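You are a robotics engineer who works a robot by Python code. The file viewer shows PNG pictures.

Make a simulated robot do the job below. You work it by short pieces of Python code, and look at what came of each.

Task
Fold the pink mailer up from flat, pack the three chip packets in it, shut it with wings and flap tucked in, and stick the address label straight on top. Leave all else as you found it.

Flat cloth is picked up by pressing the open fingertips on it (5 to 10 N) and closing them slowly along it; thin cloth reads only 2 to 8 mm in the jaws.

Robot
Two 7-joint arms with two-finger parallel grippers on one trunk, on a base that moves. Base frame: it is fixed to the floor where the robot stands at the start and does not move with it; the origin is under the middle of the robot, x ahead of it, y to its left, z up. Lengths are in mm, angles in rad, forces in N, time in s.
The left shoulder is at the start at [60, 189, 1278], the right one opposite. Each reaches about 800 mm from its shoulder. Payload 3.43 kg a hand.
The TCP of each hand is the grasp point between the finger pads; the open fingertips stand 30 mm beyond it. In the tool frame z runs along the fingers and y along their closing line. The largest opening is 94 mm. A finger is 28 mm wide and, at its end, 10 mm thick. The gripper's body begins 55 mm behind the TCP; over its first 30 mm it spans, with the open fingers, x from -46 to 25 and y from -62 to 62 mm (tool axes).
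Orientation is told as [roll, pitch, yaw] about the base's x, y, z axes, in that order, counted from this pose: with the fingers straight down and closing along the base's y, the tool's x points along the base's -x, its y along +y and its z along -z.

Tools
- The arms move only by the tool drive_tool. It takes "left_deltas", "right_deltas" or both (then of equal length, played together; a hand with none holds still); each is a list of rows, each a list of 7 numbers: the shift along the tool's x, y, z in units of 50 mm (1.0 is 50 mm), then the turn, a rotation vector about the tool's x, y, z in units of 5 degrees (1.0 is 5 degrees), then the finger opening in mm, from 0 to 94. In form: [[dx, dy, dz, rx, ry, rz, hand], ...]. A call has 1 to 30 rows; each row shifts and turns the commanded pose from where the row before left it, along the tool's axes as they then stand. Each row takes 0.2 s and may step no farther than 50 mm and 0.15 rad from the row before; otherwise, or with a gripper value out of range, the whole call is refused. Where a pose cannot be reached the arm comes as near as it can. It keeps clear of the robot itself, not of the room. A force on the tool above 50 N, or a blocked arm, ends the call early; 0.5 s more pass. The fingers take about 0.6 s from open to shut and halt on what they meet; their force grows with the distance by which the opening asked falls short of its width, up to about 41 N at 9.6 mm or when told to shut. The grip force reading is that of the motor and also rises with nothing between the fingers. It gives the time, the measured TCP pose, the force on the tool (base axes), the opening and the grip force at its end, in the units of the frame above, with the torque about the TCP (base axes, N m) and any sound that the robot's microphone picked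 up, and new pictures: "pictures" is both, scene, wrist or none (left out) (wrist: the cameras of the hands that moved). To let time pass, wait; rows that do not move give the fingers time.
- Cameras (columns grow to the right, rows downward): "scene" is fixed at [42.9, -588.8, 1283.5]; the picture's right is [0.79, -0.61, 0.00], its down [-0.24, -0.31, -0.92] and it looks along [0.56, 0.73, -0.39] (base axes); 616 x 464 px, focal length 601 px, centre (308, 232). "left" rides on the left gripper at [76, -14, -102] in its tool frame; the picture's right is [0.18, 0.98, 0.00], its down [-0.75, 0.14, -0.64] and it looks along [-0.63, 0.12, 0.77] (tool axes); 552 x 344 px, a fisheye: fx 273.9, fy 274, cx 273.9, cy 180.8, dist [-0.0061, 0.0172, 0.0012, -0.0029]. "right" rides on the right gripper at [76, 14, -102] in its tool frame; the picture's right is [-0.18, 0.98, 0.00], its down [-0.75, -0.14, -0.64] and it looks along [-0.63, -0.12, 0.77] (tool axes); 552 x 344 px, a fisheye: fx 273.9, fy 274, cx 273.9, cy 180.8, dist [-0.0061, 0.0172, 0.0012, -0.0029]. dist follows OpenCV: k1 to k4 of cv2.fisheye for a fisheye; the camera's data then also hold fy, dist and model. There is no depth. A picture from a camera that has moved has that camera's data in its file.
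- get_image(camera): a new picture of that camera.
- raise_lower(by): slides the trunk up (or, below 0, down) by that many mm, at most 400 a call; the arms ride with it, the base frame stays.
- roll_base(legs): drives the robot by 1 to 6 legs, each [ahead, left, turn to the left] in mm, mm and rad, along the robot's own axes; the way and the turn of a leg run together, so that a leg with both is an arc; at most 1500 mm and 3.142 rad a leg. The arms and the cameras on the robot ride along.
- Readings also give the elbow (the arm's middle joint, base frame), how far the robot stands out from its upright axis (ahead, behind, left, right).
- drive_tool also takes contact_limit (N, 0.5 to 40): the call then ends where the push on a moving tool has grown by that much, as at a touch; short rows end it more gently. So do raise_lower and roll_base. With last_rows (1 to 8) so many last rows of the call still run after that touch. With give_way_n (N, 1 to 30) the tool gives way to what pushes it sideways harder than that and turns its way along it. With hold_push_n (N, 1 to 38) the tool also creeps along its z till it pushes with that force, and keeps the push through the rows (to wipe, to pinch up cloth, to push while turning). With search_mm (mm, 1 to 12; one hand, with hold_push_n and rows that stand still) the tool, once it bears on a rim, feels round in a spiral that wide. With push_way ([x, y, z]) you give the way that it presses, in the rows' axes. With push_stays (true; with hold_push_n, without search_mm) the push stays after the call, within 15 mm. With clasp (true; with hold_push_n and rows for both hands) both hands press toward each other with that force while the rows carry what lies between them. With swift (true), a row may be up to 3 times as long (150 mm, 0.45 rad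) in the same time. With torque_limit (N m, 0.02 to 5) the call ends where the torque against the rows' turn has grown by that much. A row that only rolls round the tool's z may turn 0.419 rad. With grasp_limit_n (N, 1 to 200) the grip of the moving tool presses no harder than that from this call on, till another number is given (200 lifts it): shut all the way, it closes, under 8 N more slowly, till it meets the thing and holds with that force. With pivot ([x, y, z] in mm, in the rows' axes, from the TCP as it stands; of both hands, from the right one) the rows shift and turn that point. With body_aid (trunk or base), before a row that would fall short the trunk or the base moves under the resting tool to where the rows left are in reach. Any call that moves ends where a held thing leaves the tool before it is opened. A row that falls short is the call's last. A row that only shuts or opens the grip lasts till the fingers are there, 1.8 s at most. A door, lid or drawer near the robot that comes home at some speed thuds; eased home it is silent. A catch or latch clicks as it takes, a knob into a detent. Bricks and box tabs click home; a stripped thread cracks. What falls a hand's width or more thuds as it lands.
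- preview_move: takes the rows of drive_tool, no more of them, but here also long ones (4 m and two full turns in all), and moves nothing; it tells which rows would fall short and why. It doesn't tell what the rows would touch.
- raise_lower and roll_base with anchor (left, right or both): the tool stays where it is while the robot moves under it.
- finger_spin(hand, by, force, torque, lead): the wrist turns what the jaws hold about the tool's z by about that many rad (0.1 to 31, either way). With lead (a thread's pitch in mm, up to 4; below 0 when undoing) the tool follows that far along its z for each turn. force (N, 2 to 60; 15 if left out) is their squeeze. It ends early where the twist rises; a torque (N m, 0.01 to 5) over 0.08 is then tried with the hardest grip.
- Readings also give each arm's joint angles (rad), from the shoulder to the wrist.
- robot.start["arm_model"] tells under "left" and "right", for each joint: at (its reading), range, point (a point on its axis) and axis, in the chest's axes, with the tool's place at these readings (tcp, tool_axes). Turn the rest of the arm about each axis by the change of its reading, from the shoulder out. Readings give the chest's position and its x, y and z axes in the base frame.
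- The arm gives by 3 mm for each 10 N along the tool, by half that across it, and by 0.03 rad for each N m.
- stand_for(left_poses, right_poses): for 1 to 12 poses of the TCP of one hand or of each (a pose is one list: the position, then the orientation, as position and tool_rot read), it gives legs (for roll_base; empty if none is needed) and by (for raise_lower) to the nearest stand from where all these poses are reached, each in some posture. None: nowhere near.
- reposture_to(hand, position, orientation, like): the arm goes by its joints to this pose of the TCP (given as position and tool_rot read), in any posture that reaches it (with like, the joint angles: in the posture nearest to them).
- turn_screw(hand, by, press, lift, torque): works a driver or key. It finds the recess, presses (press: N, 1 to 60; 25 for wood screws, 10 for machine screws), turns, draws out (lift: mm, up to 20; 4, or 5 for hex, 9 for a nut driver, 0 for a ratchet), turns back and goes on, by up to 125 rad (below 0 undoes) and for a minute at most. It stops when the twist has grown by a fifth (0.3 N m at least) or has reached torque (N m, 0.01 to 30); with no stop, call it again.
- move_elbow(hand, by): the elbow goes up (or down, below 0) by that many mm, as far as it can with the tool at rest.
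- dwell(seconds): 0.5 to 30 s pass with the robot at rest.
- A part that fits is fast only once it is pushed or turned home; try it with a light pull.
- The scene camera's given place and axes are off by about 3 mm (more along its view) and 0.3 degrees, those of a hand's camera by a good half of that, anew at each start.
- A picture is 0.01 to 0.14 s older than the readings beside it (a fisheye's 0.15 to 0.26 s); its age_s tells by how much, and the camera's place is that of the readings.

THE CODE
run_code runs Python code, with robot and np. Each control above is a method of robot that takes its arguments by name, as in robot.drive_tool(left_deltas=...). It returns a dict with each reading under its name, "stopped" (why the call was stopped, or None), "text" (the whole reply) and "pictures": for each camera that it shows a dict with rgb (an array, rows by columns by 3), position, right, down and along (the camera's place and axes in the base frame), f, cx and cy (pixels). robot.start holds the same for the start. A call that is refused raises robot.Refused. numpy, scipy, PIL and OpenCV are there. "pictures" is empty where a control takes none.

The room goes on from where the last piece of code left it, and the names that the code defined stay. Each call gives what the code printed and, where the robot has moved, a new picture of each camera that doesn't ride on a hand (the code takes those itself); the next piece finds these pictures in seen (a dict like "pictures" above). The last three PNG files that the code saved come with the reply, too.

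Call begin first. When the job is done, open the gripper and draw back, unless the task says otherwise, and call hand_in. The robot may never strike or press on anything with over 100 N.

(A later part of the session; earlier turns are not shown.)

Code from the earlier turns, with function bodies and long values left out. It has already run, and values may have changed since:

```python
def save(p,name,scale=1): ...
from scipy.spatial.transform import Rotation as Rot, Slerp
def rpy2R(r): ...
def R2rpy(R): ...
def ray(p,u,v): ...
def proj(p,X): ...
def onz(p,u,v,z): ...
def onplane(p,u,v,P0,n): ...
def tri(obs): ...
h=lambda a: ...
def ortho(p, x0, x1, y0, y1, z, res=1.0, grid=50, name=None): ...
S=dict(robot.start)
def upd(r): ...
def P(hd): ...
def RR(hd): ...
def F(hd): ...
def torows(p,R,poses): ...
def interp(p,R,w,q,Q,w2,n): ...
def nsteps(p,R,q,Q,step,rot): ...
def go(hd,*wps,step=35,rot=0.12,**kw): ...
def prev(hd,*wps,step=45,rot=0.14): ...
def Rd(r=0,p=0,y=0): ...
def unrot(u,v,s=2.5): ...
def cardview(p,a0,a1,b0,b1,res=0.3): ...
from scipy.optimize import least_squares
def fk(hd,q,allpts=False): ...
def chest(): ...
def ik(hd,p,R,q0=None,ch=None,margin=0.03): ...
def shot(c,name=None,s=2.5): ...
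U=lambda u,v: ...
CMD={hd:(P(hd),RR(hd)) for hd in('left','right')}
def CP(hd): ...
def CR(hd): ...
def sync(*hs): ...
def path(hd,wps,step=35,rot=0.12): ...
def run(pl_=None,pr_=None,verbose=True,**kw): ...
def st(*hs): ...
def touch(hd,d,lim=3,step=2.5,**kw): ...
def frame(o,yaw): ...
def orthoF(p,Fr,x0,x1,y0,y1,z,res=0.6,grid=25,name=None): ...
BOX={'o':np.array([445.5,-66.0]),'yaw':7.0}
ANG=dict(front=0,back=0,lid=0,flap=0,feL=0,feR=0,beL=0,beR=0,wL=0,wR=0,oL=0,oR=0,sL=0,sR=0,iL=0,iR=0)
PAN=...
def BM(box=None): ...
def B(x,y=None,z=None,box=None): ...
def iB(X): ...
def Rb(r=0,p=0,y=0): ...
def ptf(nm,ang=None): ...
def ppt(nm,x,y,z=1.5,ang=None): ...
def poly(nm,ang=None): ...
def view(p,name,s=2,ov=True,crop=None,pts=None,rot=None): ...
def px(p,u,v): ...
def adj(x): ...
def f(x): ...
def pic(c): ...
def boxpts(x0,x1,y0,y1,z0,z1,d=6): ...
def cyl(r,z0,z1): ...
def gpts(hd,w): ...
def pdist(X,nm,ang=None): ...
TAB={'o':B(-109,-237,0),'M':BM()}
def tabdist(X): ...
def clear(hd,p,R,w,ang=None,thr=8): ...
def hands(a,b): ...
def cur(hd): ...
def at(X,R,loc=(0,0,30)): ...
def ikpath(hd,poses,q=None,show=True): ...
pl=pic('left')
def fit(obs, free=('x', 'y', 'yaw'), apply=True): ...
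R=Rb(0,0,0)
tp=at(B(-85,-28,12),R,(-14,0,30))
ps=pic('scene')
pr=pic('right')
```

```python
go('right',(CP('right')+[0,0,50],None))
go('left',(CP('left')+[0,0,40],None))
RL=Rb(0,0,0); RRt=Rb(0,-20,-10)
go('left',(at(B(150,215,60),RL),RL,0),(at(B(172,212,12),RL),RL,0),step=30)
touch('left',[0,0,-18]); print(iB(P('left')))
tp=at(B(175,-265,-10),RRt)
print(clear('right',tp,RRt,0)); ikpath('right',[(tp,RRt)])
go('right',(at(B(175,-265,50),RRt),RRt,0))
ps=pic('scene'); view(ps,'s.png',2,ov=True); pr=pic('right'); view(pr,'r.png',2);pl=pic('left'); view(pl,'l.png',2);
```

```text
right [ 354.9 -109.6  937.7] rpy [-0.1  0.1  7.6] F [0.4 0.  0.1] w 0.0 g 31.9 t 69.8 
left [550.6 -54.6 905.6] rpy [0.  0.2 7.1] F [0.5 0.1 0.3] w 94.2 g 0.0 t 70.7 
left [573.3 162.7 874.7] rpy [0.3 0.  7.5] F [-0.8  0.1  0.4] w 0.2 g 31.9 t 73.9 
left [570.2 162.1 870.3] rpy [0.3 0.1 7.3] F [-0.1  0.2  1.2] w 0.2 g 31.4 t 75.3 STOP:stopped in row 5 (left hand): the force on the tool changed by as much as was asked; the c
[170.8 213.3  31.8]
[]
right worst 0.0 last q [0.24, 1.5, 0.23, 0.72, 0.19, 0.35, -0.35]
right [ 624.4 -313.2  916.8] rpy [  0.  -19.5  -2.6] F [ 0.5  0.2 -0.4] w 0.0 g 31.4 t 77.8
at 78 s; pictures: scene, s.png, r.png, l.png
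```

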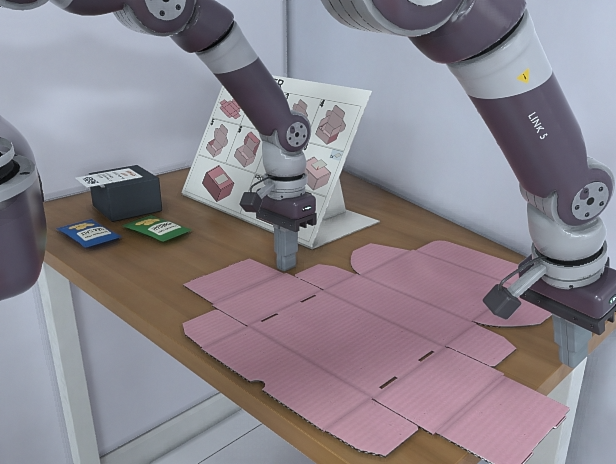

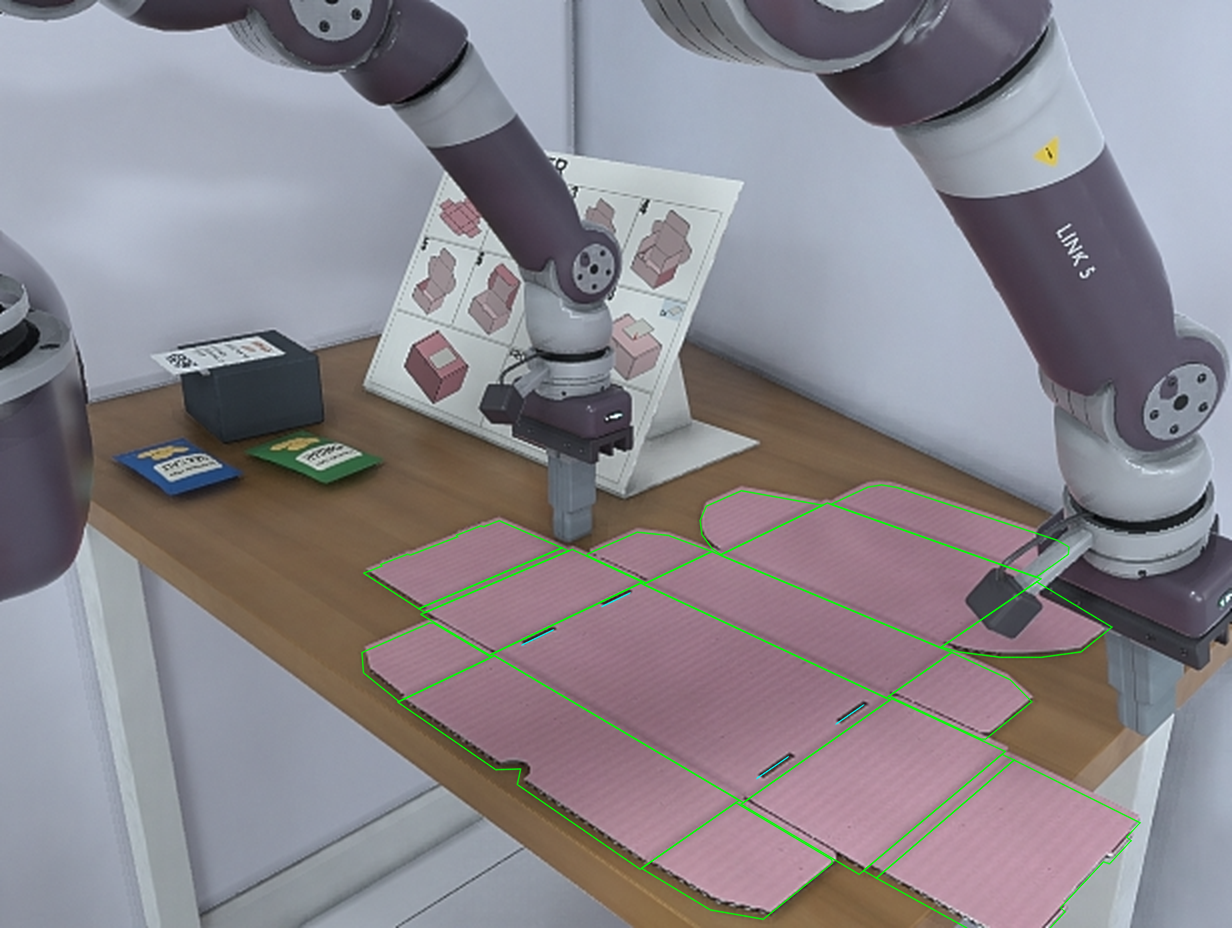

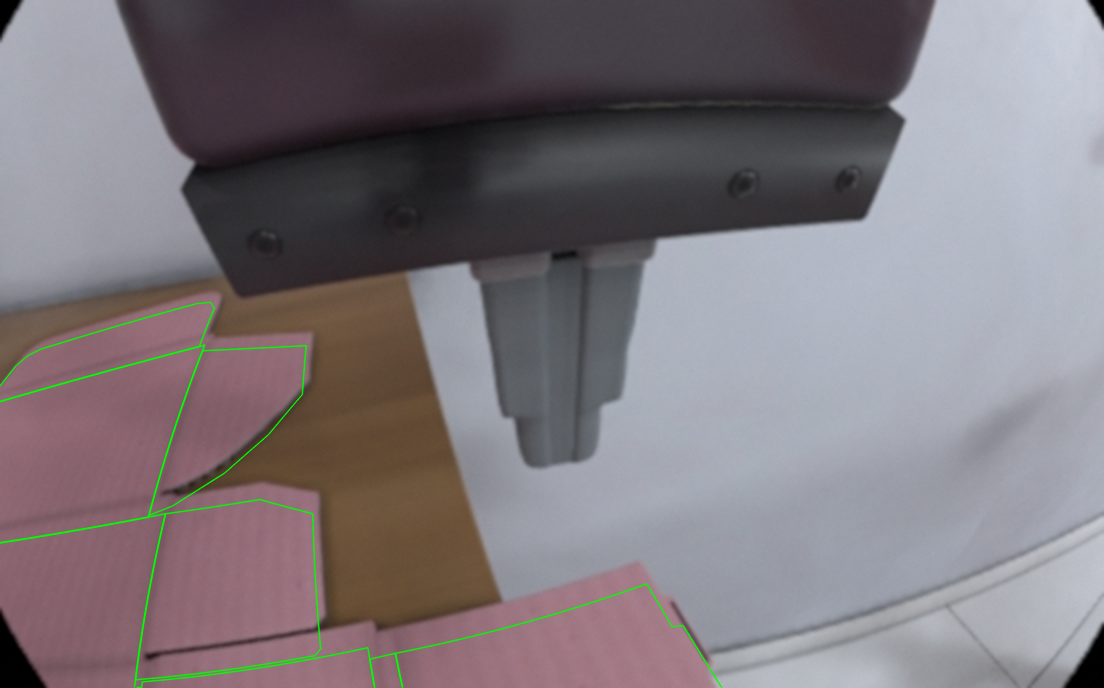

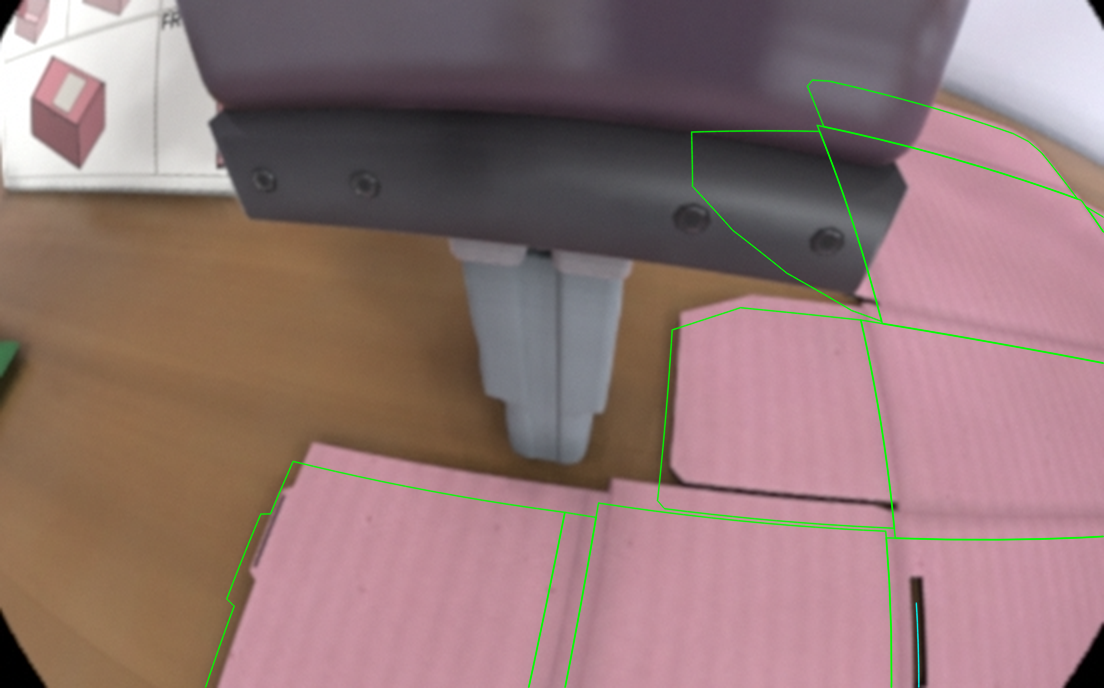

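```python
print(S['robot x, y, heading'],S['chest position'])
go('right',(at(B(176,-265,-10),RRt),RRt,0),step=20)
dl=BM()@[-66,0,0]; dr=BM()@[-70,0,0]
pl_=interp(CP('left'),CR('left'),0,CP('left')+dl,CR('left'),0,12)
pr_=interp(CP('right'),CR('right'),0,CP('right')+dr,CR('right'),0,12)
run(pl_,pr_)
BOX['o']=B(-57,0,0)[:2]
ps=pic('scene'); view(ps,'s.png',2,ov=True); pr=pic('right'); view(pr,'r.png',2);pl=pic('left'); view(pl,'l.png',2);
```

```text
[-0.8, 2.3, -0.001] [4.6, -0.9, 1286.1]
right [ 624.7 -311.3  857.6] rpy [  0.2 -20.2  -2.8] F [0.2 0.4 0.2] w 0.0 g 31.7 t 79.8 
left [506.2 153.4 870.7] rpy [ 0.3 -0.1  7.3] F [ 0.  -1.1  0.3] w 0.2 g 31.6 t 83.1 
right [ 555.1 -319.   856.8] rpy [  0.2 -20.2  -2.8] F [ 0.8 -0.3  0. ] w 0.0 g 32.0 t 83.1
at 83 s; pictures: scene, s.png, r.png, l.png
```

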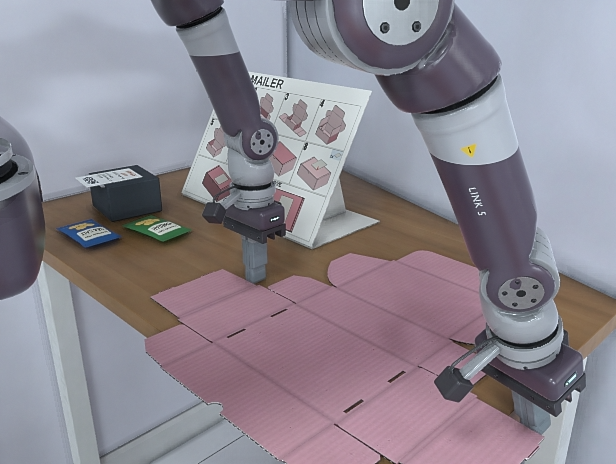

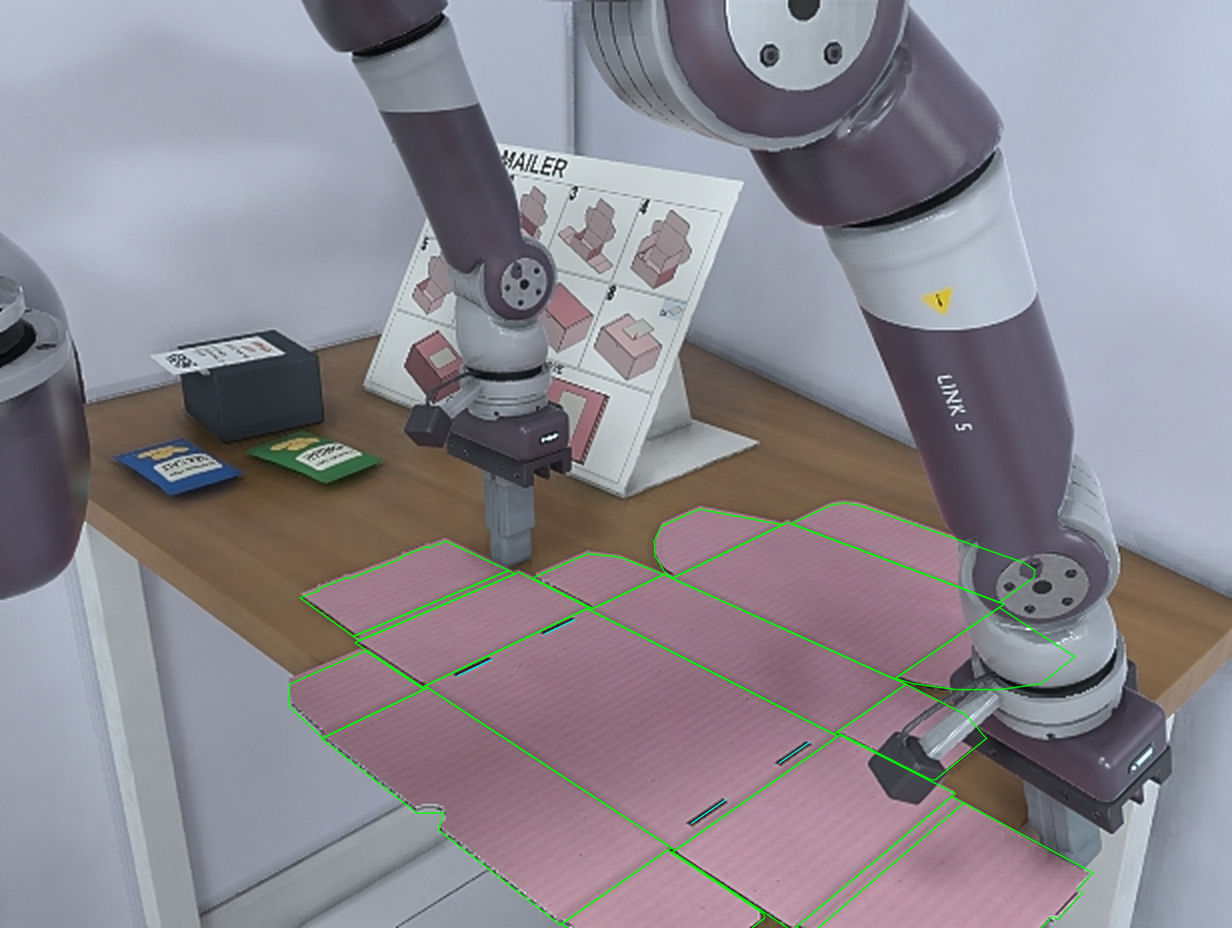

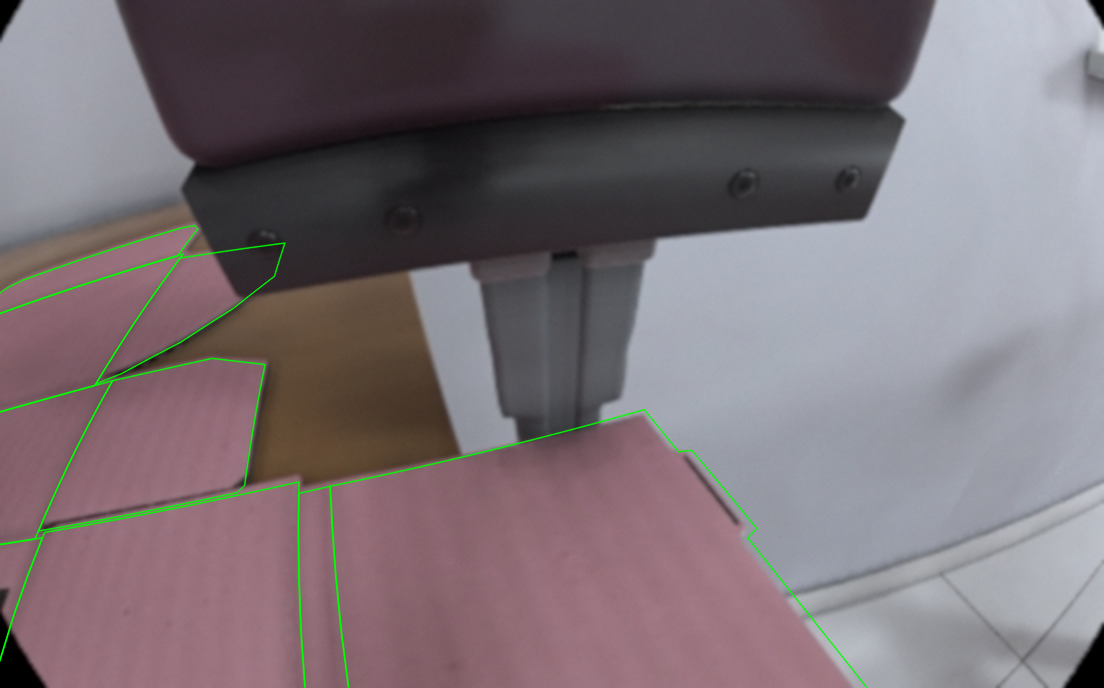

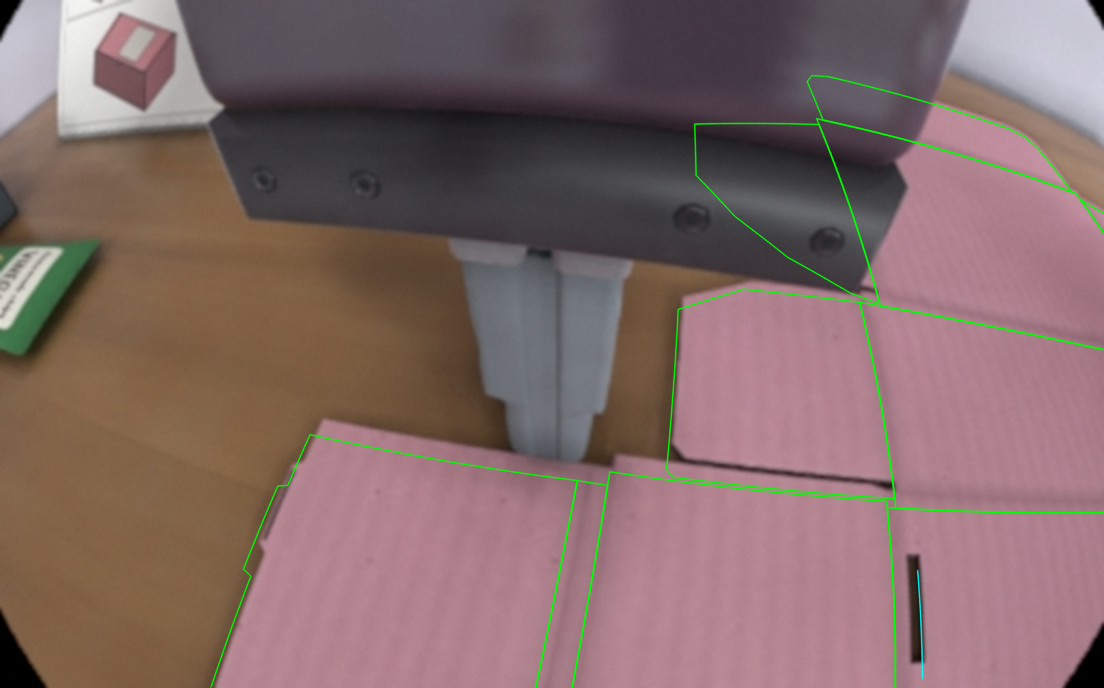

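```python
BOX['o']=B(2,0,0)[:2]
def inpoly(L,Q,m=0):
    Q=np.array(Q,float); ins=np.zeros(len(L),bool)
    for i in range(len(Q)):
        a,b=Q[i-1],Q[i]; ab=b-a
        if a[1]!=b[1]: ins^=((a[1]>L[:,1])!=(b[1]>L[:,1]))&(L[:,0]<a[0]+(L[:,1]-a[1])*ab[0]/ab[1])
    return ins
def place(hd,R,w,nm,x,y,ang,side=-1,gap=0,loc=(0,0,30),parts=('f+','f-')):
    # fingertip over (x,y) of the panel, fingers just touching its outer (side=-1) or inner (side=+1) face
    Rp,t=ptf(nm,ang); G=gpts(hd,w); G=np.concatenate([G[k] for k in parts])
    L=((G-np.array(loc))@R.T@BM())@Rp+np.array([x,y,0.])
    m=inpoly(L,PAN[nm][3])
    if side<0: z=-L[m,2].max()-gap
    else: z=3-L[m,2].min()+gap
    return at(B(Rp@np.array([x,y,z])+t),R,loc)
def A_(**k): return {**ANG,**k}
Rf=Rb(0,-55,30)
Lh=(at(B(125,10,3),Rb()),Rb(),94)
plan=[]
for th in [-8,0,15,30,45,60,75,90,105,120,135]:
    a=A_(front=th); p=place('right',Rf,0,'front',-62 if th<20 else -58,-55,a); plan.append((p,Rf,0))
    print(th,iB(p+Rf[:,2]*30),clear('right',p,Rf,0,a),hands(Lh,(p,Rf,0)),clear('left',*Lh,a))
w_,Qs=ikpath('right',plan); print(np.round(Qs[0],2).tolist())
```

```text
-8 [-55.  -55.  -52.9] ['f+/front 3', 'f-/front -0', 'body/feR 7'] 147 ['f+/table 3', 'f+/base 0', 'f+/back 8', 'f-/table 3', 'f-/base 0', 'f-/back 8']
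0 [-62.  -55.  -37.3] ['f+/front 3', 'f-/front 0'] 143 ['f+/table 3', 'f+/base 0', 'f+/back 8', 'f-/table 3', 'f-/base 0', 'f-/back 8']
15 [-67.2 -55.   -9.9] ['f+/front 4', 'f-/front -0'] 136 ['f+/table 3', 'f+/base 0', 'f+/back 8', 'f-/table 3', 'f-/base 0', 'f-/back 8']
30 [-61.5 -55.   11. ] ['f+/front 4', 'f-/front -0'] 122 ['f+/table 3', 'f+/base 0', 'f+/back 8', 'f-/table 3', 'f-/base 0', 'f-/back 8']
45 [-53.8 -55.   29.7] ['f+/front 4', 'f-/front 0'] 103 ['f+/table 3', 'f+/base 0', 'f+/back 8', 'f-/table 3', 'f-/base 0', 'f-/back 8']
60 [-44.2 -55.   42.9] ['f+/front 4', 'f-/front 0'] 88 ['f+/table 3', 'f+/base 0', 'f+/back 8', 'f-/table 3', 'f-/base 0', 'f-/back 8']
75 [-30.5 -55.   53.4] ['f+/front 5', 'f-/front 0'] 72 ['f+/table 3', 'f+/base 0', 'f+/back 8', 'f-/table 3', 'f-/base 0', 'f-/back 8']
90 [-13.5 -55.   59.5] ['f+/front 5', 'f-/front 0'] 59 ['f+/table 3', 'f+/base 0', 'f+/back 8', 'f-/table 3', 'f-/base 0', 'f-/back 8']
105 [  5.3 -55.   60.1] ['f+/front 5', 'f-/front 0'] 50 ['f+/table 3', 'f+/base 0', 'f+/back 8', 'f-/table 3', 'f-/base 0', 'f-/back 8']
120 [ 23.7 -55.   54.8] ['f+/front 4', 'f-/front 0'] 47 ['f+/table 3', 'f+/base 0', 'f+/back 8', 'f-/table 3', 'f-/base 0', 'f-/back 8']
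135 [ 35.2 -55.   48.3] ['f+/front 4', 'f-/front -0'] 40 ['f+/table 3', 'f+/base 0', 'f+/back 8', 'f-/table 3', 'f-/base 0', 'f-/back 8']
right worst 60.9 last q [0.3, 0.58, 1.63, 0.9, 2.05, 0.92, -2.97]
[0.57, 1.17, 1.63, 0.4, 1.73, 0.93, -2.97]
at 83 s; pictures: none, as the robot has not moved
```

```python
def Rz_(R,deg): return R@Rot.from_euler('z',deg,degrees=True).as_matrix()
def iks(hd,p,R,ch=None):
    out=[]
    for q5,q6 in [(0,0.3),(0,-0.8),(1.2,-0.8),(-1.2,-0.8),(2.5,-0.8),(-2.5,-0.8)]:
        for q7 in(-1.5,1.5):
            q,e_=ik(hd,p,R,[0.2,0.8,0.6,1.5,q5,q6,q7],ch)
            if e_<1 and not any(np.abs(q-o)[[0,4,5,6]].max()<0.4 for o in out): out.append(q)
    return out
for pit in(-40,-55):
    for yw in(-20,0,30,60):
        R=Rb(0,pit,yw); p=place('right',R,0,'front',-62,-55,A_(front=-5))
        print(pit,yw,[np.round(q,2).tolist() for q in iks('right',p,R)])
```

```text
-40 -20 [[-0.63, 1.1, 1.31, 1.16, 0.61, -1.02, 0.37], [-0.63, 0.98, 1.56, 0.91, -2.49, 0.93, -2.85]]
-40 0 [[-0.28, 1.13, 1.27, 1.27, 0.1, -1.23, 0.08]]
-40 30 [[0.28, 1.33, 0.92, 1.43, -0.62, -1.09, -0.48], [0.27, 1.06, 1.45, 0.96, 2.45, 0.93, 2.81]]
-40 60 [[0.41, 1.25, 1.0, 1.13, -1.31, -0.73, -0.36], [0.4, 1.39, 0.7, 1.37, 1.93, 0.76, 2.66]]
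-55 -20 [[-0.91, 1.24, 1.32, 1.05, 0.92, -1.21, 0.45]]
-55 0 [[-0.36, 1.26, 1.37, 1.11, 0.19, -1.55, 0.13]]
-55 30 [[0.55, 1.46, 0.86, 1.42, -0.93, -1.26, -0.59]]
-55 60 [[0.59, 1.43, 0.84, 1.11, -1.59, -0.93, -0.29], [0.59, 1.47, 0.74, 1.2, 1.57, 0.93, 2.81]]
at 83 s; pictures: none, as the robot has not moved
```

```python
def chunkprev(hd,poses):
    rows=torows(CP(hd),CR(hd),poses)[:30]
    print(robot.preview_move(**{hd+'_deltas':rows})['text'])
def pin(hd,X,R,w,force=10,loc=(0,0,30),hover=45):
    go(hd,(at(np.array(X)+[0,0,hover],R,loc),R,w),(at(np.array(X)+[0,0,9],R,loc),R,w),step=30,verbose=False)
    touch(hd,[0,0,-18],verbose=False)
    d=R.T@np.array([0,0,-1.])
    go(hd,(None,None),(None,None),(None,None),hold_push_n=force,push_stays=True,push_way=[float(x) for x in d])
go('left',(CP('left')+BM()@[5,0,50],None),verbose=False)
go('right',(CP('right')+BM()@[8,0,0],None),(CP('right')+BM()@[8,0,90],None),verbose=False)
pin('left',B(125,10,3),Rb(),94,8)
Rf=Rb(0,-50,10)
p0=place('right',Rf,0,'front',-66,-55,A_(front=0),gap=6)
wp=[(at(B(-60,-150,90),Rb(0,-35,10)),Rb(0,-35,10)),(at(B(-125,-65,30),Rf),Rf),(p0+BM()@[-45,-8,10],Rf),(p0,Rf)]
for p,R in wp: print(iB(p),clear('right',p,R,0))
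chunkprev('right',path('right',wp))
```

```text
left [496.9 -54.3 873.4] rpy [-0.1  0.1  7.5] F [-3.4  1.5 10.1] w 93.9 g 0.2 t 89.9 
[ -76.9 -153.   114.6] []
[-147.6  -69.    49.3] []
[-133.6  -67.    -8.7] []
[-88.6 -59.  -18.7] ['f+/front 5', 'f-/front 4']
right hand would fall short: row 7, 8, 9, 10, 11, 12, 13, 14 (row 7: joint 3, 7 at its end (1 is at the shoulder); short by 12.0 mm and 0.017 rad; another posture of the arm reaches the last pose; with body_aid the robot looks for a place from which the rows are in reach)
at 90 s; pictures: scene
```

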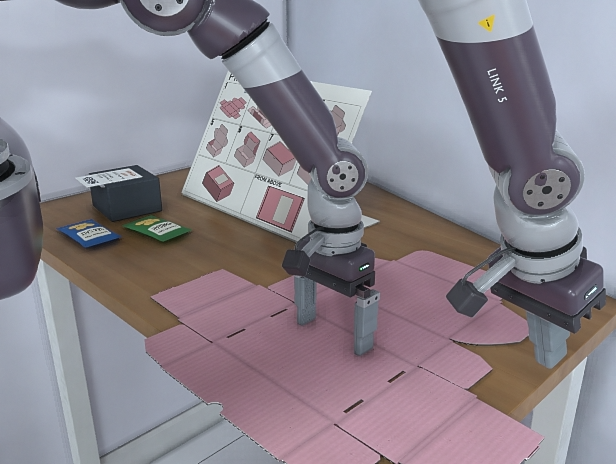

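```python
def repost(hd,p,R,like=None):
    kw={} if like is None else {'like':[float(x) for x in like]}
    r=upd(robot.reposture_to(hand=hd,position=[float(x) for x in p],orientation=[float(x) for x in R2rpy(R)],**kw))
    CMD[hd]=(np.array(p,float),R) if not r['stopped'] and np.linalg.norm(P(hd)-p)<6 else (P(hd),RR(hd))
    st(hd); print(S[hd+'_joint angles']); return r
go('right',(at(B(-40,-220,130),Rb(0,-10,0)),Rb(0,-10,0)))
print(S['right_joint angles'])
p1=at(B(-60,-140,100),Rf); q,e_=ik('right',p1,Rf,[0,1,1.2,1.3,0,-1.2,0]); print(q,e_)
repost('right',p1,Rf,q)
wp=[(at(B(-122,-65,30),Rf),Rf),(p0+BM()@[-42,-8,10],Rf),(p0,Rf)]
chunkprev('right',path('right',wp))
```

```text
right [ 355.4 -302.5  999.8] rpy [  0.1 -10.3   7.3] F [1.4 0.3 0.7] w 0.0 g 32.2 t 91.9 
[0.429, 0.051, 1.265, 1.529, 0.583, 0.171, -1.126]
[ 0.7  0.6  1.3  1.8 -0.8 -1.2 -0.5] 0.0013790369810811253
right [ 309.1 -232.1  957.9] rpy [  0.1 -49.8  17.2] F [-0.3  0.   0.5] w 0.0 g 31.9 t 94.4 
[0.724, 0.6, 1.281, 1.754, -0.784, -1.183, -0.456]
every row is in reach
at 94 s; pictures: scene
```

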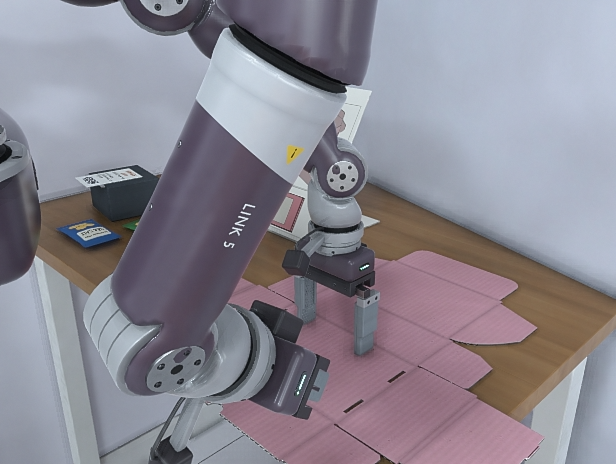

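```python
go('right',*wp,step=25)
def fmean(t=0.6):
    r=upd(robot.dwell(seconds=t)); return r
fmean(1); print('zero',F('right'),S['right_moment'])
for th in (10,25,45):
    p=place('right',Rf,0,'front',-64 if th<20 else -60,-55,A_(front=th))
    go('right',(p,Rf),step=8,verbose=False); fmean(1); print(th,F('right'),S['right_moment'],F('left'))
ANG['front']=45
ps=pic('scene'); view(ps,'s.png',2,ov=True); pr=pic('right'); view(pr,'r.png',2);
```

```text
right [ 292.1 -146.1  820.7] rpy [  0.1 -50.   17.1] F [-0.9 -1.3 -0.4] w 0.0 g 31.8 t 96.8 
zero [-0.3  0.   0. ] [0.01, 0.0, -0.02]
10 [-0.9  0.7 -1.1] [0.01, 0.02, -0.04] [-0.5  1.2  9.3]
25 [-2.  -1.6 -1.6] [-0.01, 0.01, -0.05] [0.  0.4 8.8]
45 [-2.9 -1.3 -1.7] [0.02, -0.02, -0.04] [ 2.9 -0.1  8.7]
at 104 s; pictures: scene, s.png, r.png
```

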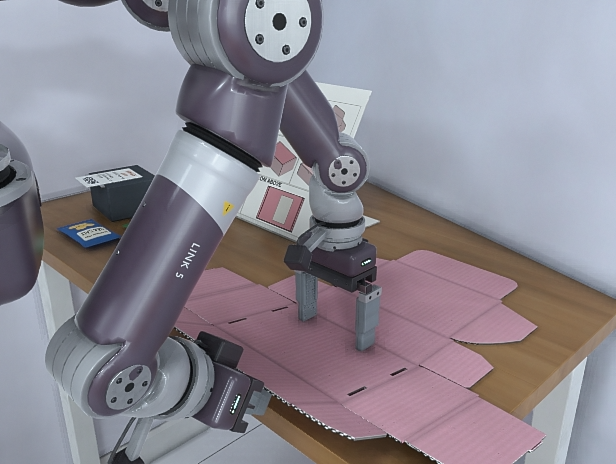

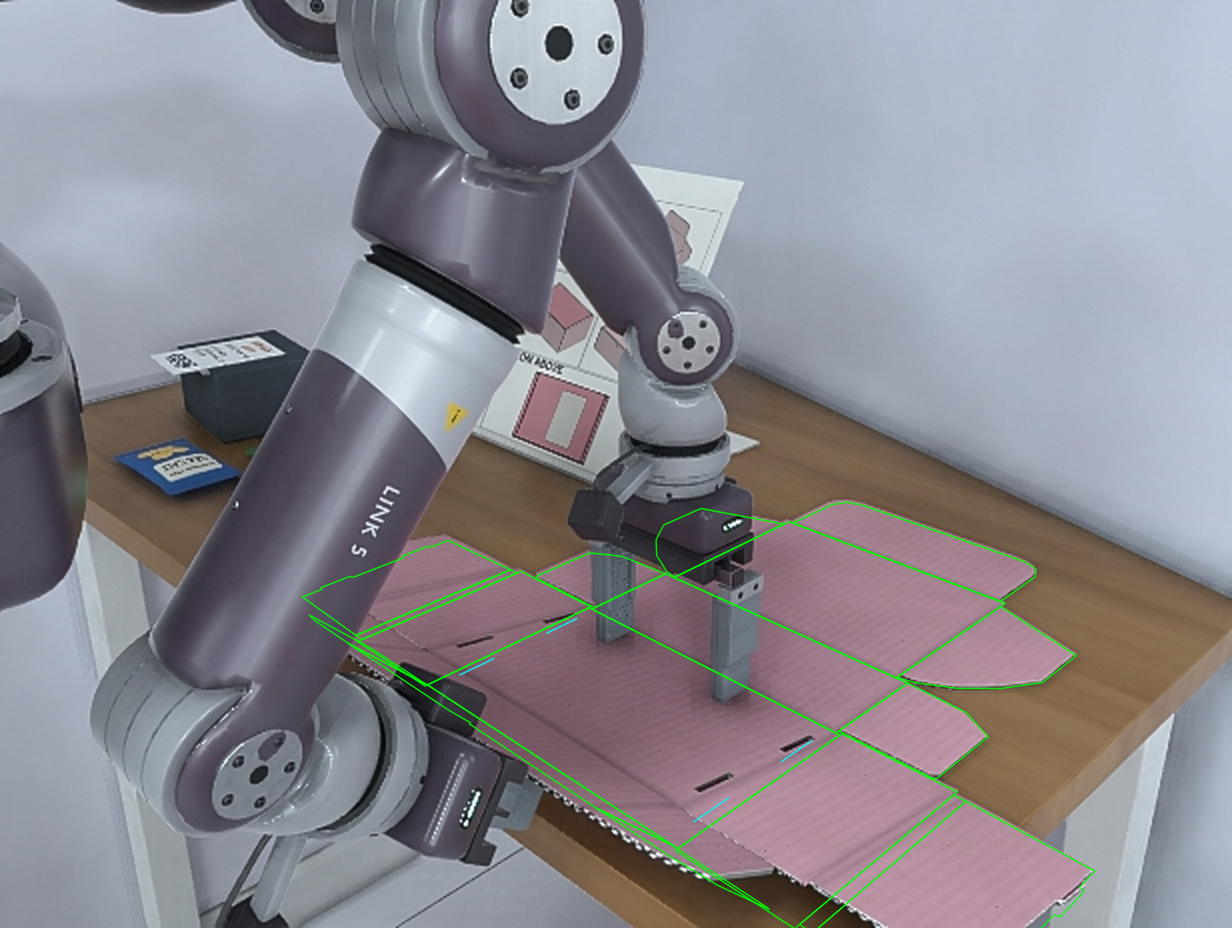

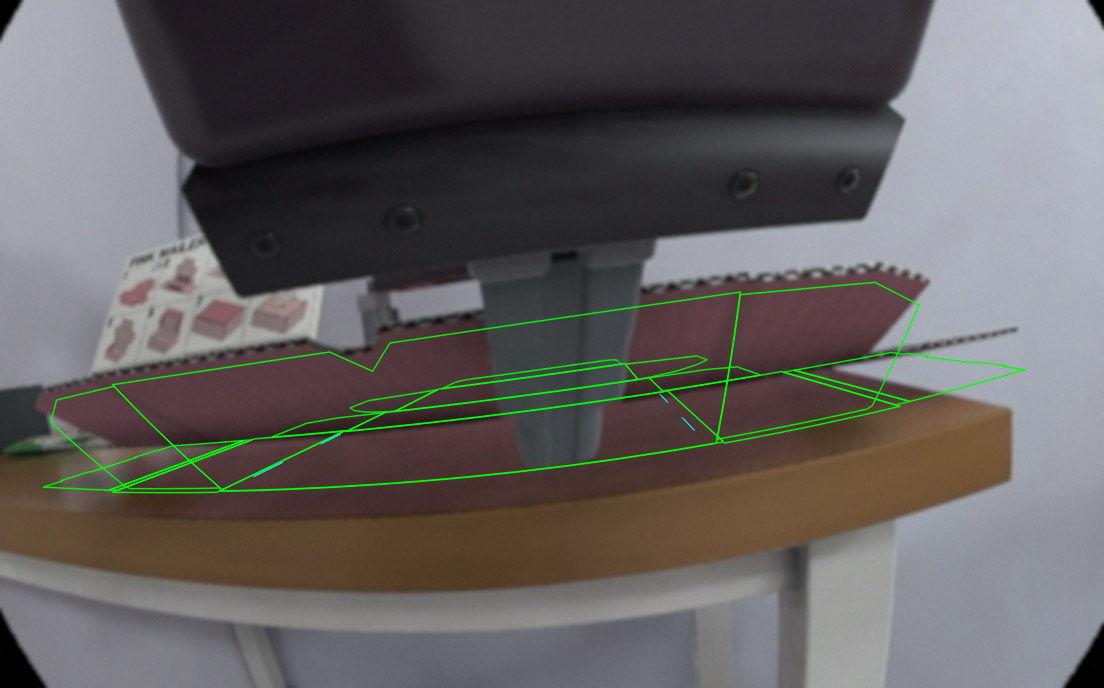

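```python
go('right',(p0+BM()@[-5,0,0],Rf),step=10)
ANG['front']=5
ps=pic('scene'); view(ps,'s.png',2,ov=True); pr=pic('right'); view(pr,'r.png',2);
for lx,ly,yw,pt in [(75,20,-35,0),(80,30,-30,0),(70,40,-45,0),(75,40,-30,0),(70,30,-60,0),(80,10,0,15),(75,10,-30,0)]:
    Rl=Rb(0,pt,yw); Lh=(at(B(lx,ly,3),Rl),Rl,94); o=[]
    for th in(90,110,125):
        a=A_(front=th); p=place('right',Rf,0,'front',-58,-55,a)
        o.append((hands(Lh,(p,Rf,0)),[c for c in clear('left',*Lh,a) if 'base' not in c and 'table' not in c]))
    print(lx,ly,yw,o)
```

```text
right [ 287.  -147.7  820.1] rpy [  0.1 -50.1  17.1] F [-0.8  0.3  0.6] w 0.0 g 32.1 t 105.9 
75 20 -35 [(40, []), (23, ['f-/front -0']), (13, ['f-/front -1'])]
80 30 -30 [(49, []), (33, []), (24, ['f-/front -1'])]
70 40 -45 [(51, []), (35, ['f-/front -1']), (31, ['f-/front -1'])]
75 40 -30 [(53, []), (39, ['f-/front 4']), (30, ['f-/front -1'])]
70 30 -60 [(43, ['body/front 5']), (26, ['f-/front -1']), (22, ['f-/front -1'])]
80 10 0 [(55, []), (31, []), (15, [])]
75 10 -30 [(35, []), (15, ['f-/front 3']), (5, ['f-/front -1'])]
at 106 s; pictures: scene, s.png, r.png
```

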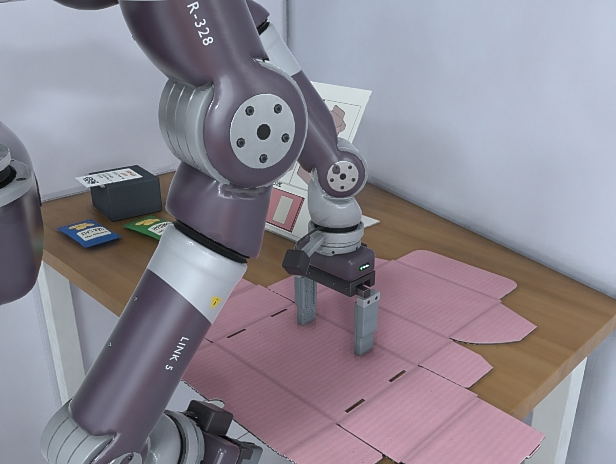

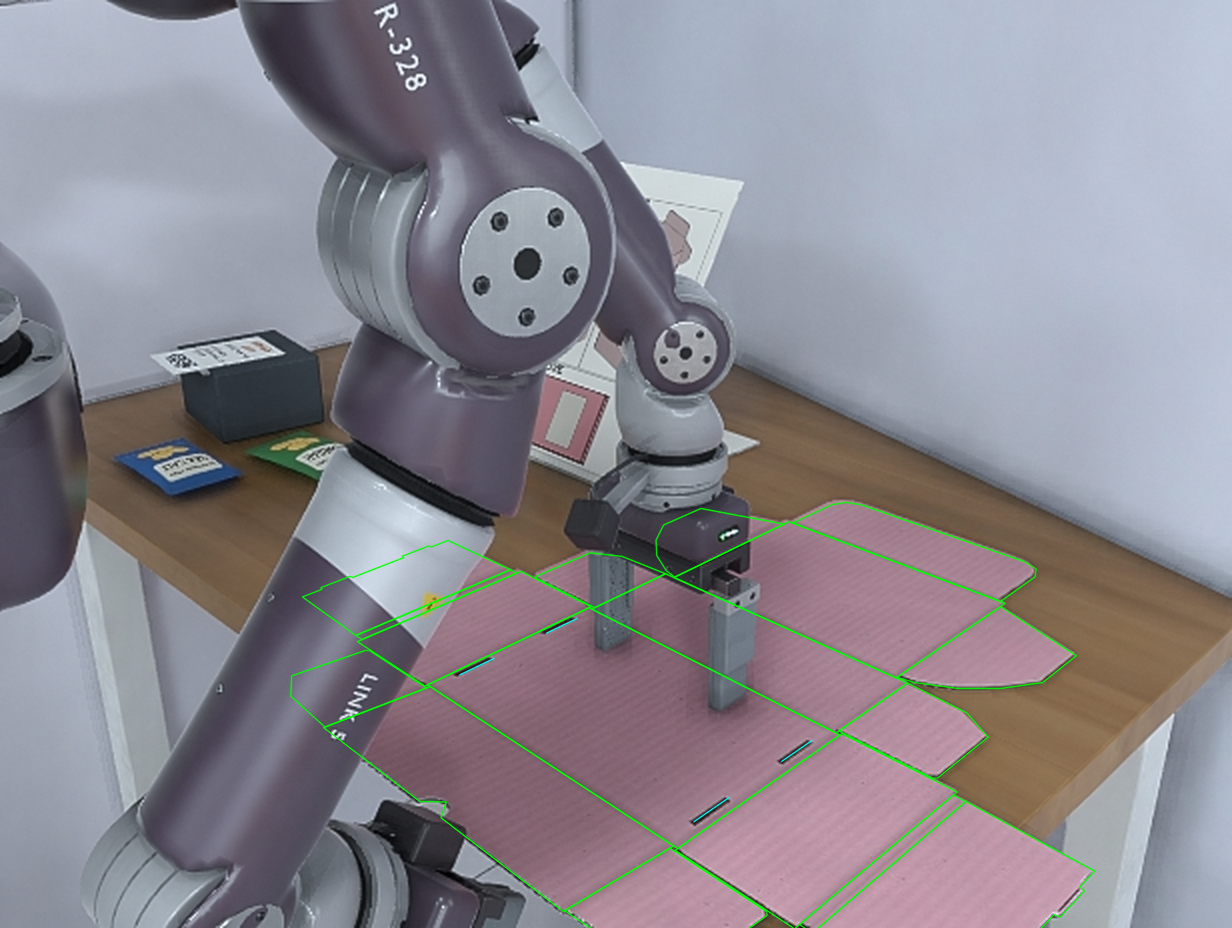

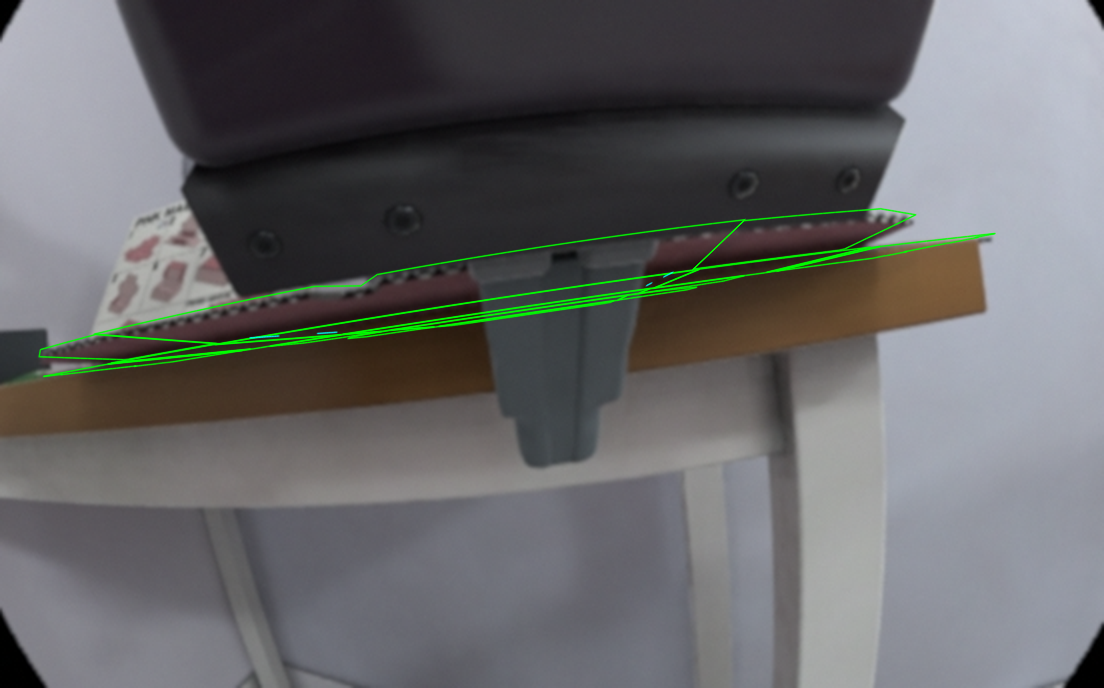

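```python
go('left',(CP('left')+[0,0,20],None),verbose=False)
Rl=Rb(0,0,-8)
pin('left',B(78,35,3),Rl,94,16,hover=18)
for th in(100,115,130):
    a=A_(front=th); p=place('right',Rf,0,'front',-58,-60,a); print(th,hands(cur('left'),(p,Rf,0)),clear('left',*cur('left'),a,thr=6))
def fpath(ths,y=-60): return [(place('right',Rf,0,'front',-64 if th<20 else -60,y,A_(front=th)),Rf) for th in ths]
for seg in([10,25],[40,55],[70,85],[100]):
    go('right',*fpath(seg),step=8,verbose=False); fmean(0.8); print(seg[-1],F('right'),F('left'))
    if S['bad']: break
ANG['front']=100
ps=pic('scene'); view(ps,'s.png',2,ov=True); pr=pic('right'); view(pr,'r.png',2);
```

```text
left [447.  -33.3 873. ] rpy [-0.1  0.1 -0.5] F [-3.3  2.8 18.2] w 93.9 g 0.2 t 109.5 
100 24 ['f+/table 4', 'f+/base 1', 'f-/table 5', 'f-/base 2']
115 20 ['f+/table 4', 'f+/base 1', 'f-/table 5', 'f-/base 2']
130 18 ['f+/table 4', 'f+/base 1', 'f-/table 5', 'f-/base 2', 'f-/front 4']
25 [-2.5  0.2 -1.7] [-3.2  2.2 14.7]
55 [-2.  -1.2 -2. ] [-2.1  1.2 16.8]
85 [-2.8  0.1 -2.9] [-2.4  1.5 16.4]
100 [-2.1 -0.8 -1.8] [-0.5  1.1 16.4]
at 119 s; pictures: scene, s.png, r.png
```

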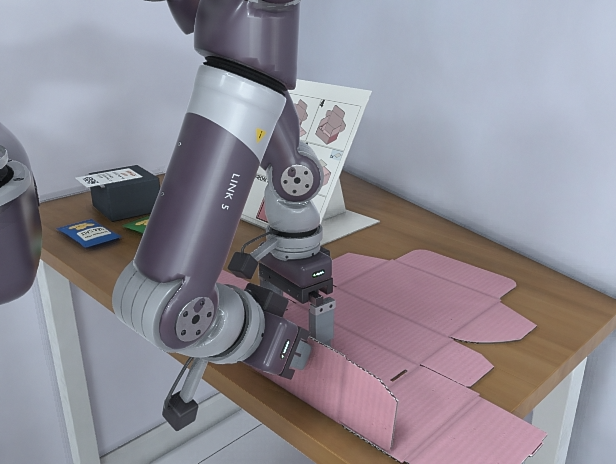

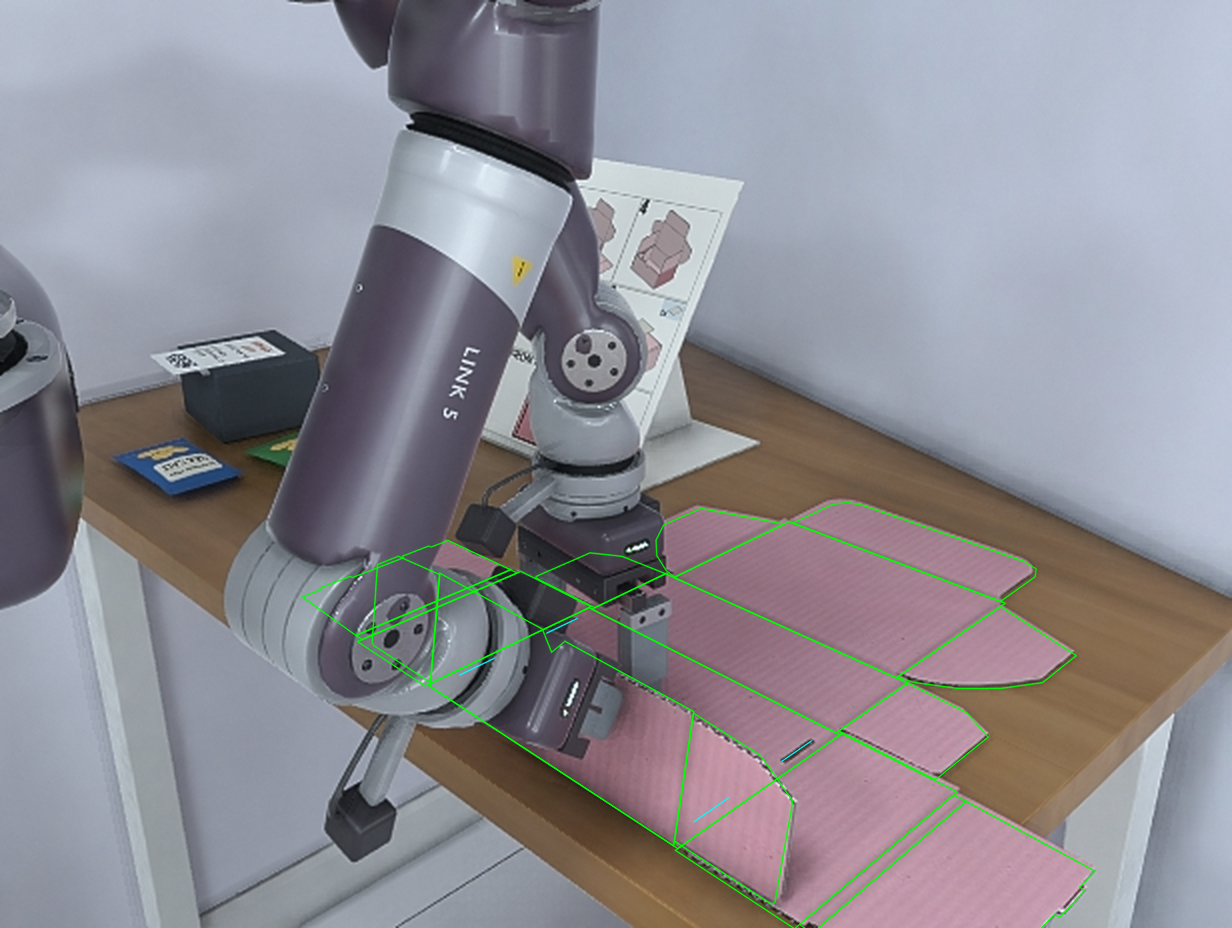

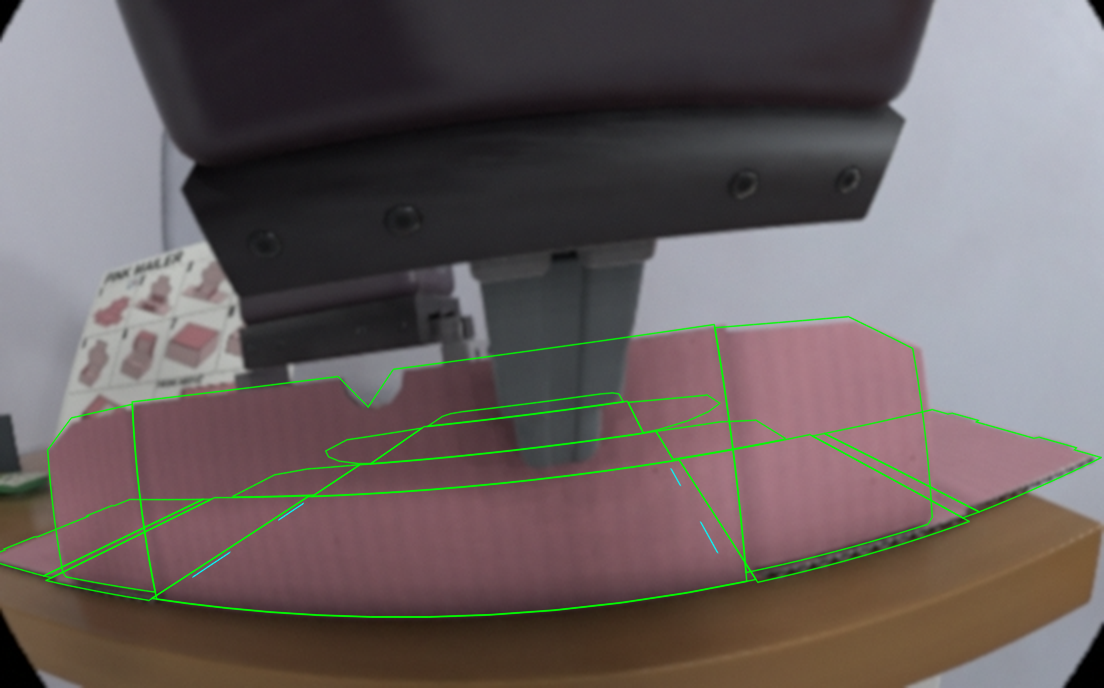

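```python
go('right',*fpath([85,70,55,40]),step=10)
go('right',(CP('right')+BM()@[-15,0,0],None))
ANG['front']=70
ps=pic('scene'); view(ps,'s.png',2,ov=True); pr=pic('right'); view(pr,'r.png',2);
```

```text
right [ 301.8 -151.7  886.5] rpy [  0.  -50.1  17.2] F [-0.8  0.3  1.3] w 0.0 g 31.8 t 120.7 
right [ 298.6 -152.8  887.5] rpy [  0.1 -50.1  17. ] F [0.2 0.5 0. ] w 0.0 g 32.0 t 121.8 STOP:stopped in row 1 (right hand): the arm was blocked (arm near the robot's body); the comman
at 122 s; pictures: scene, s.png, r.png
```

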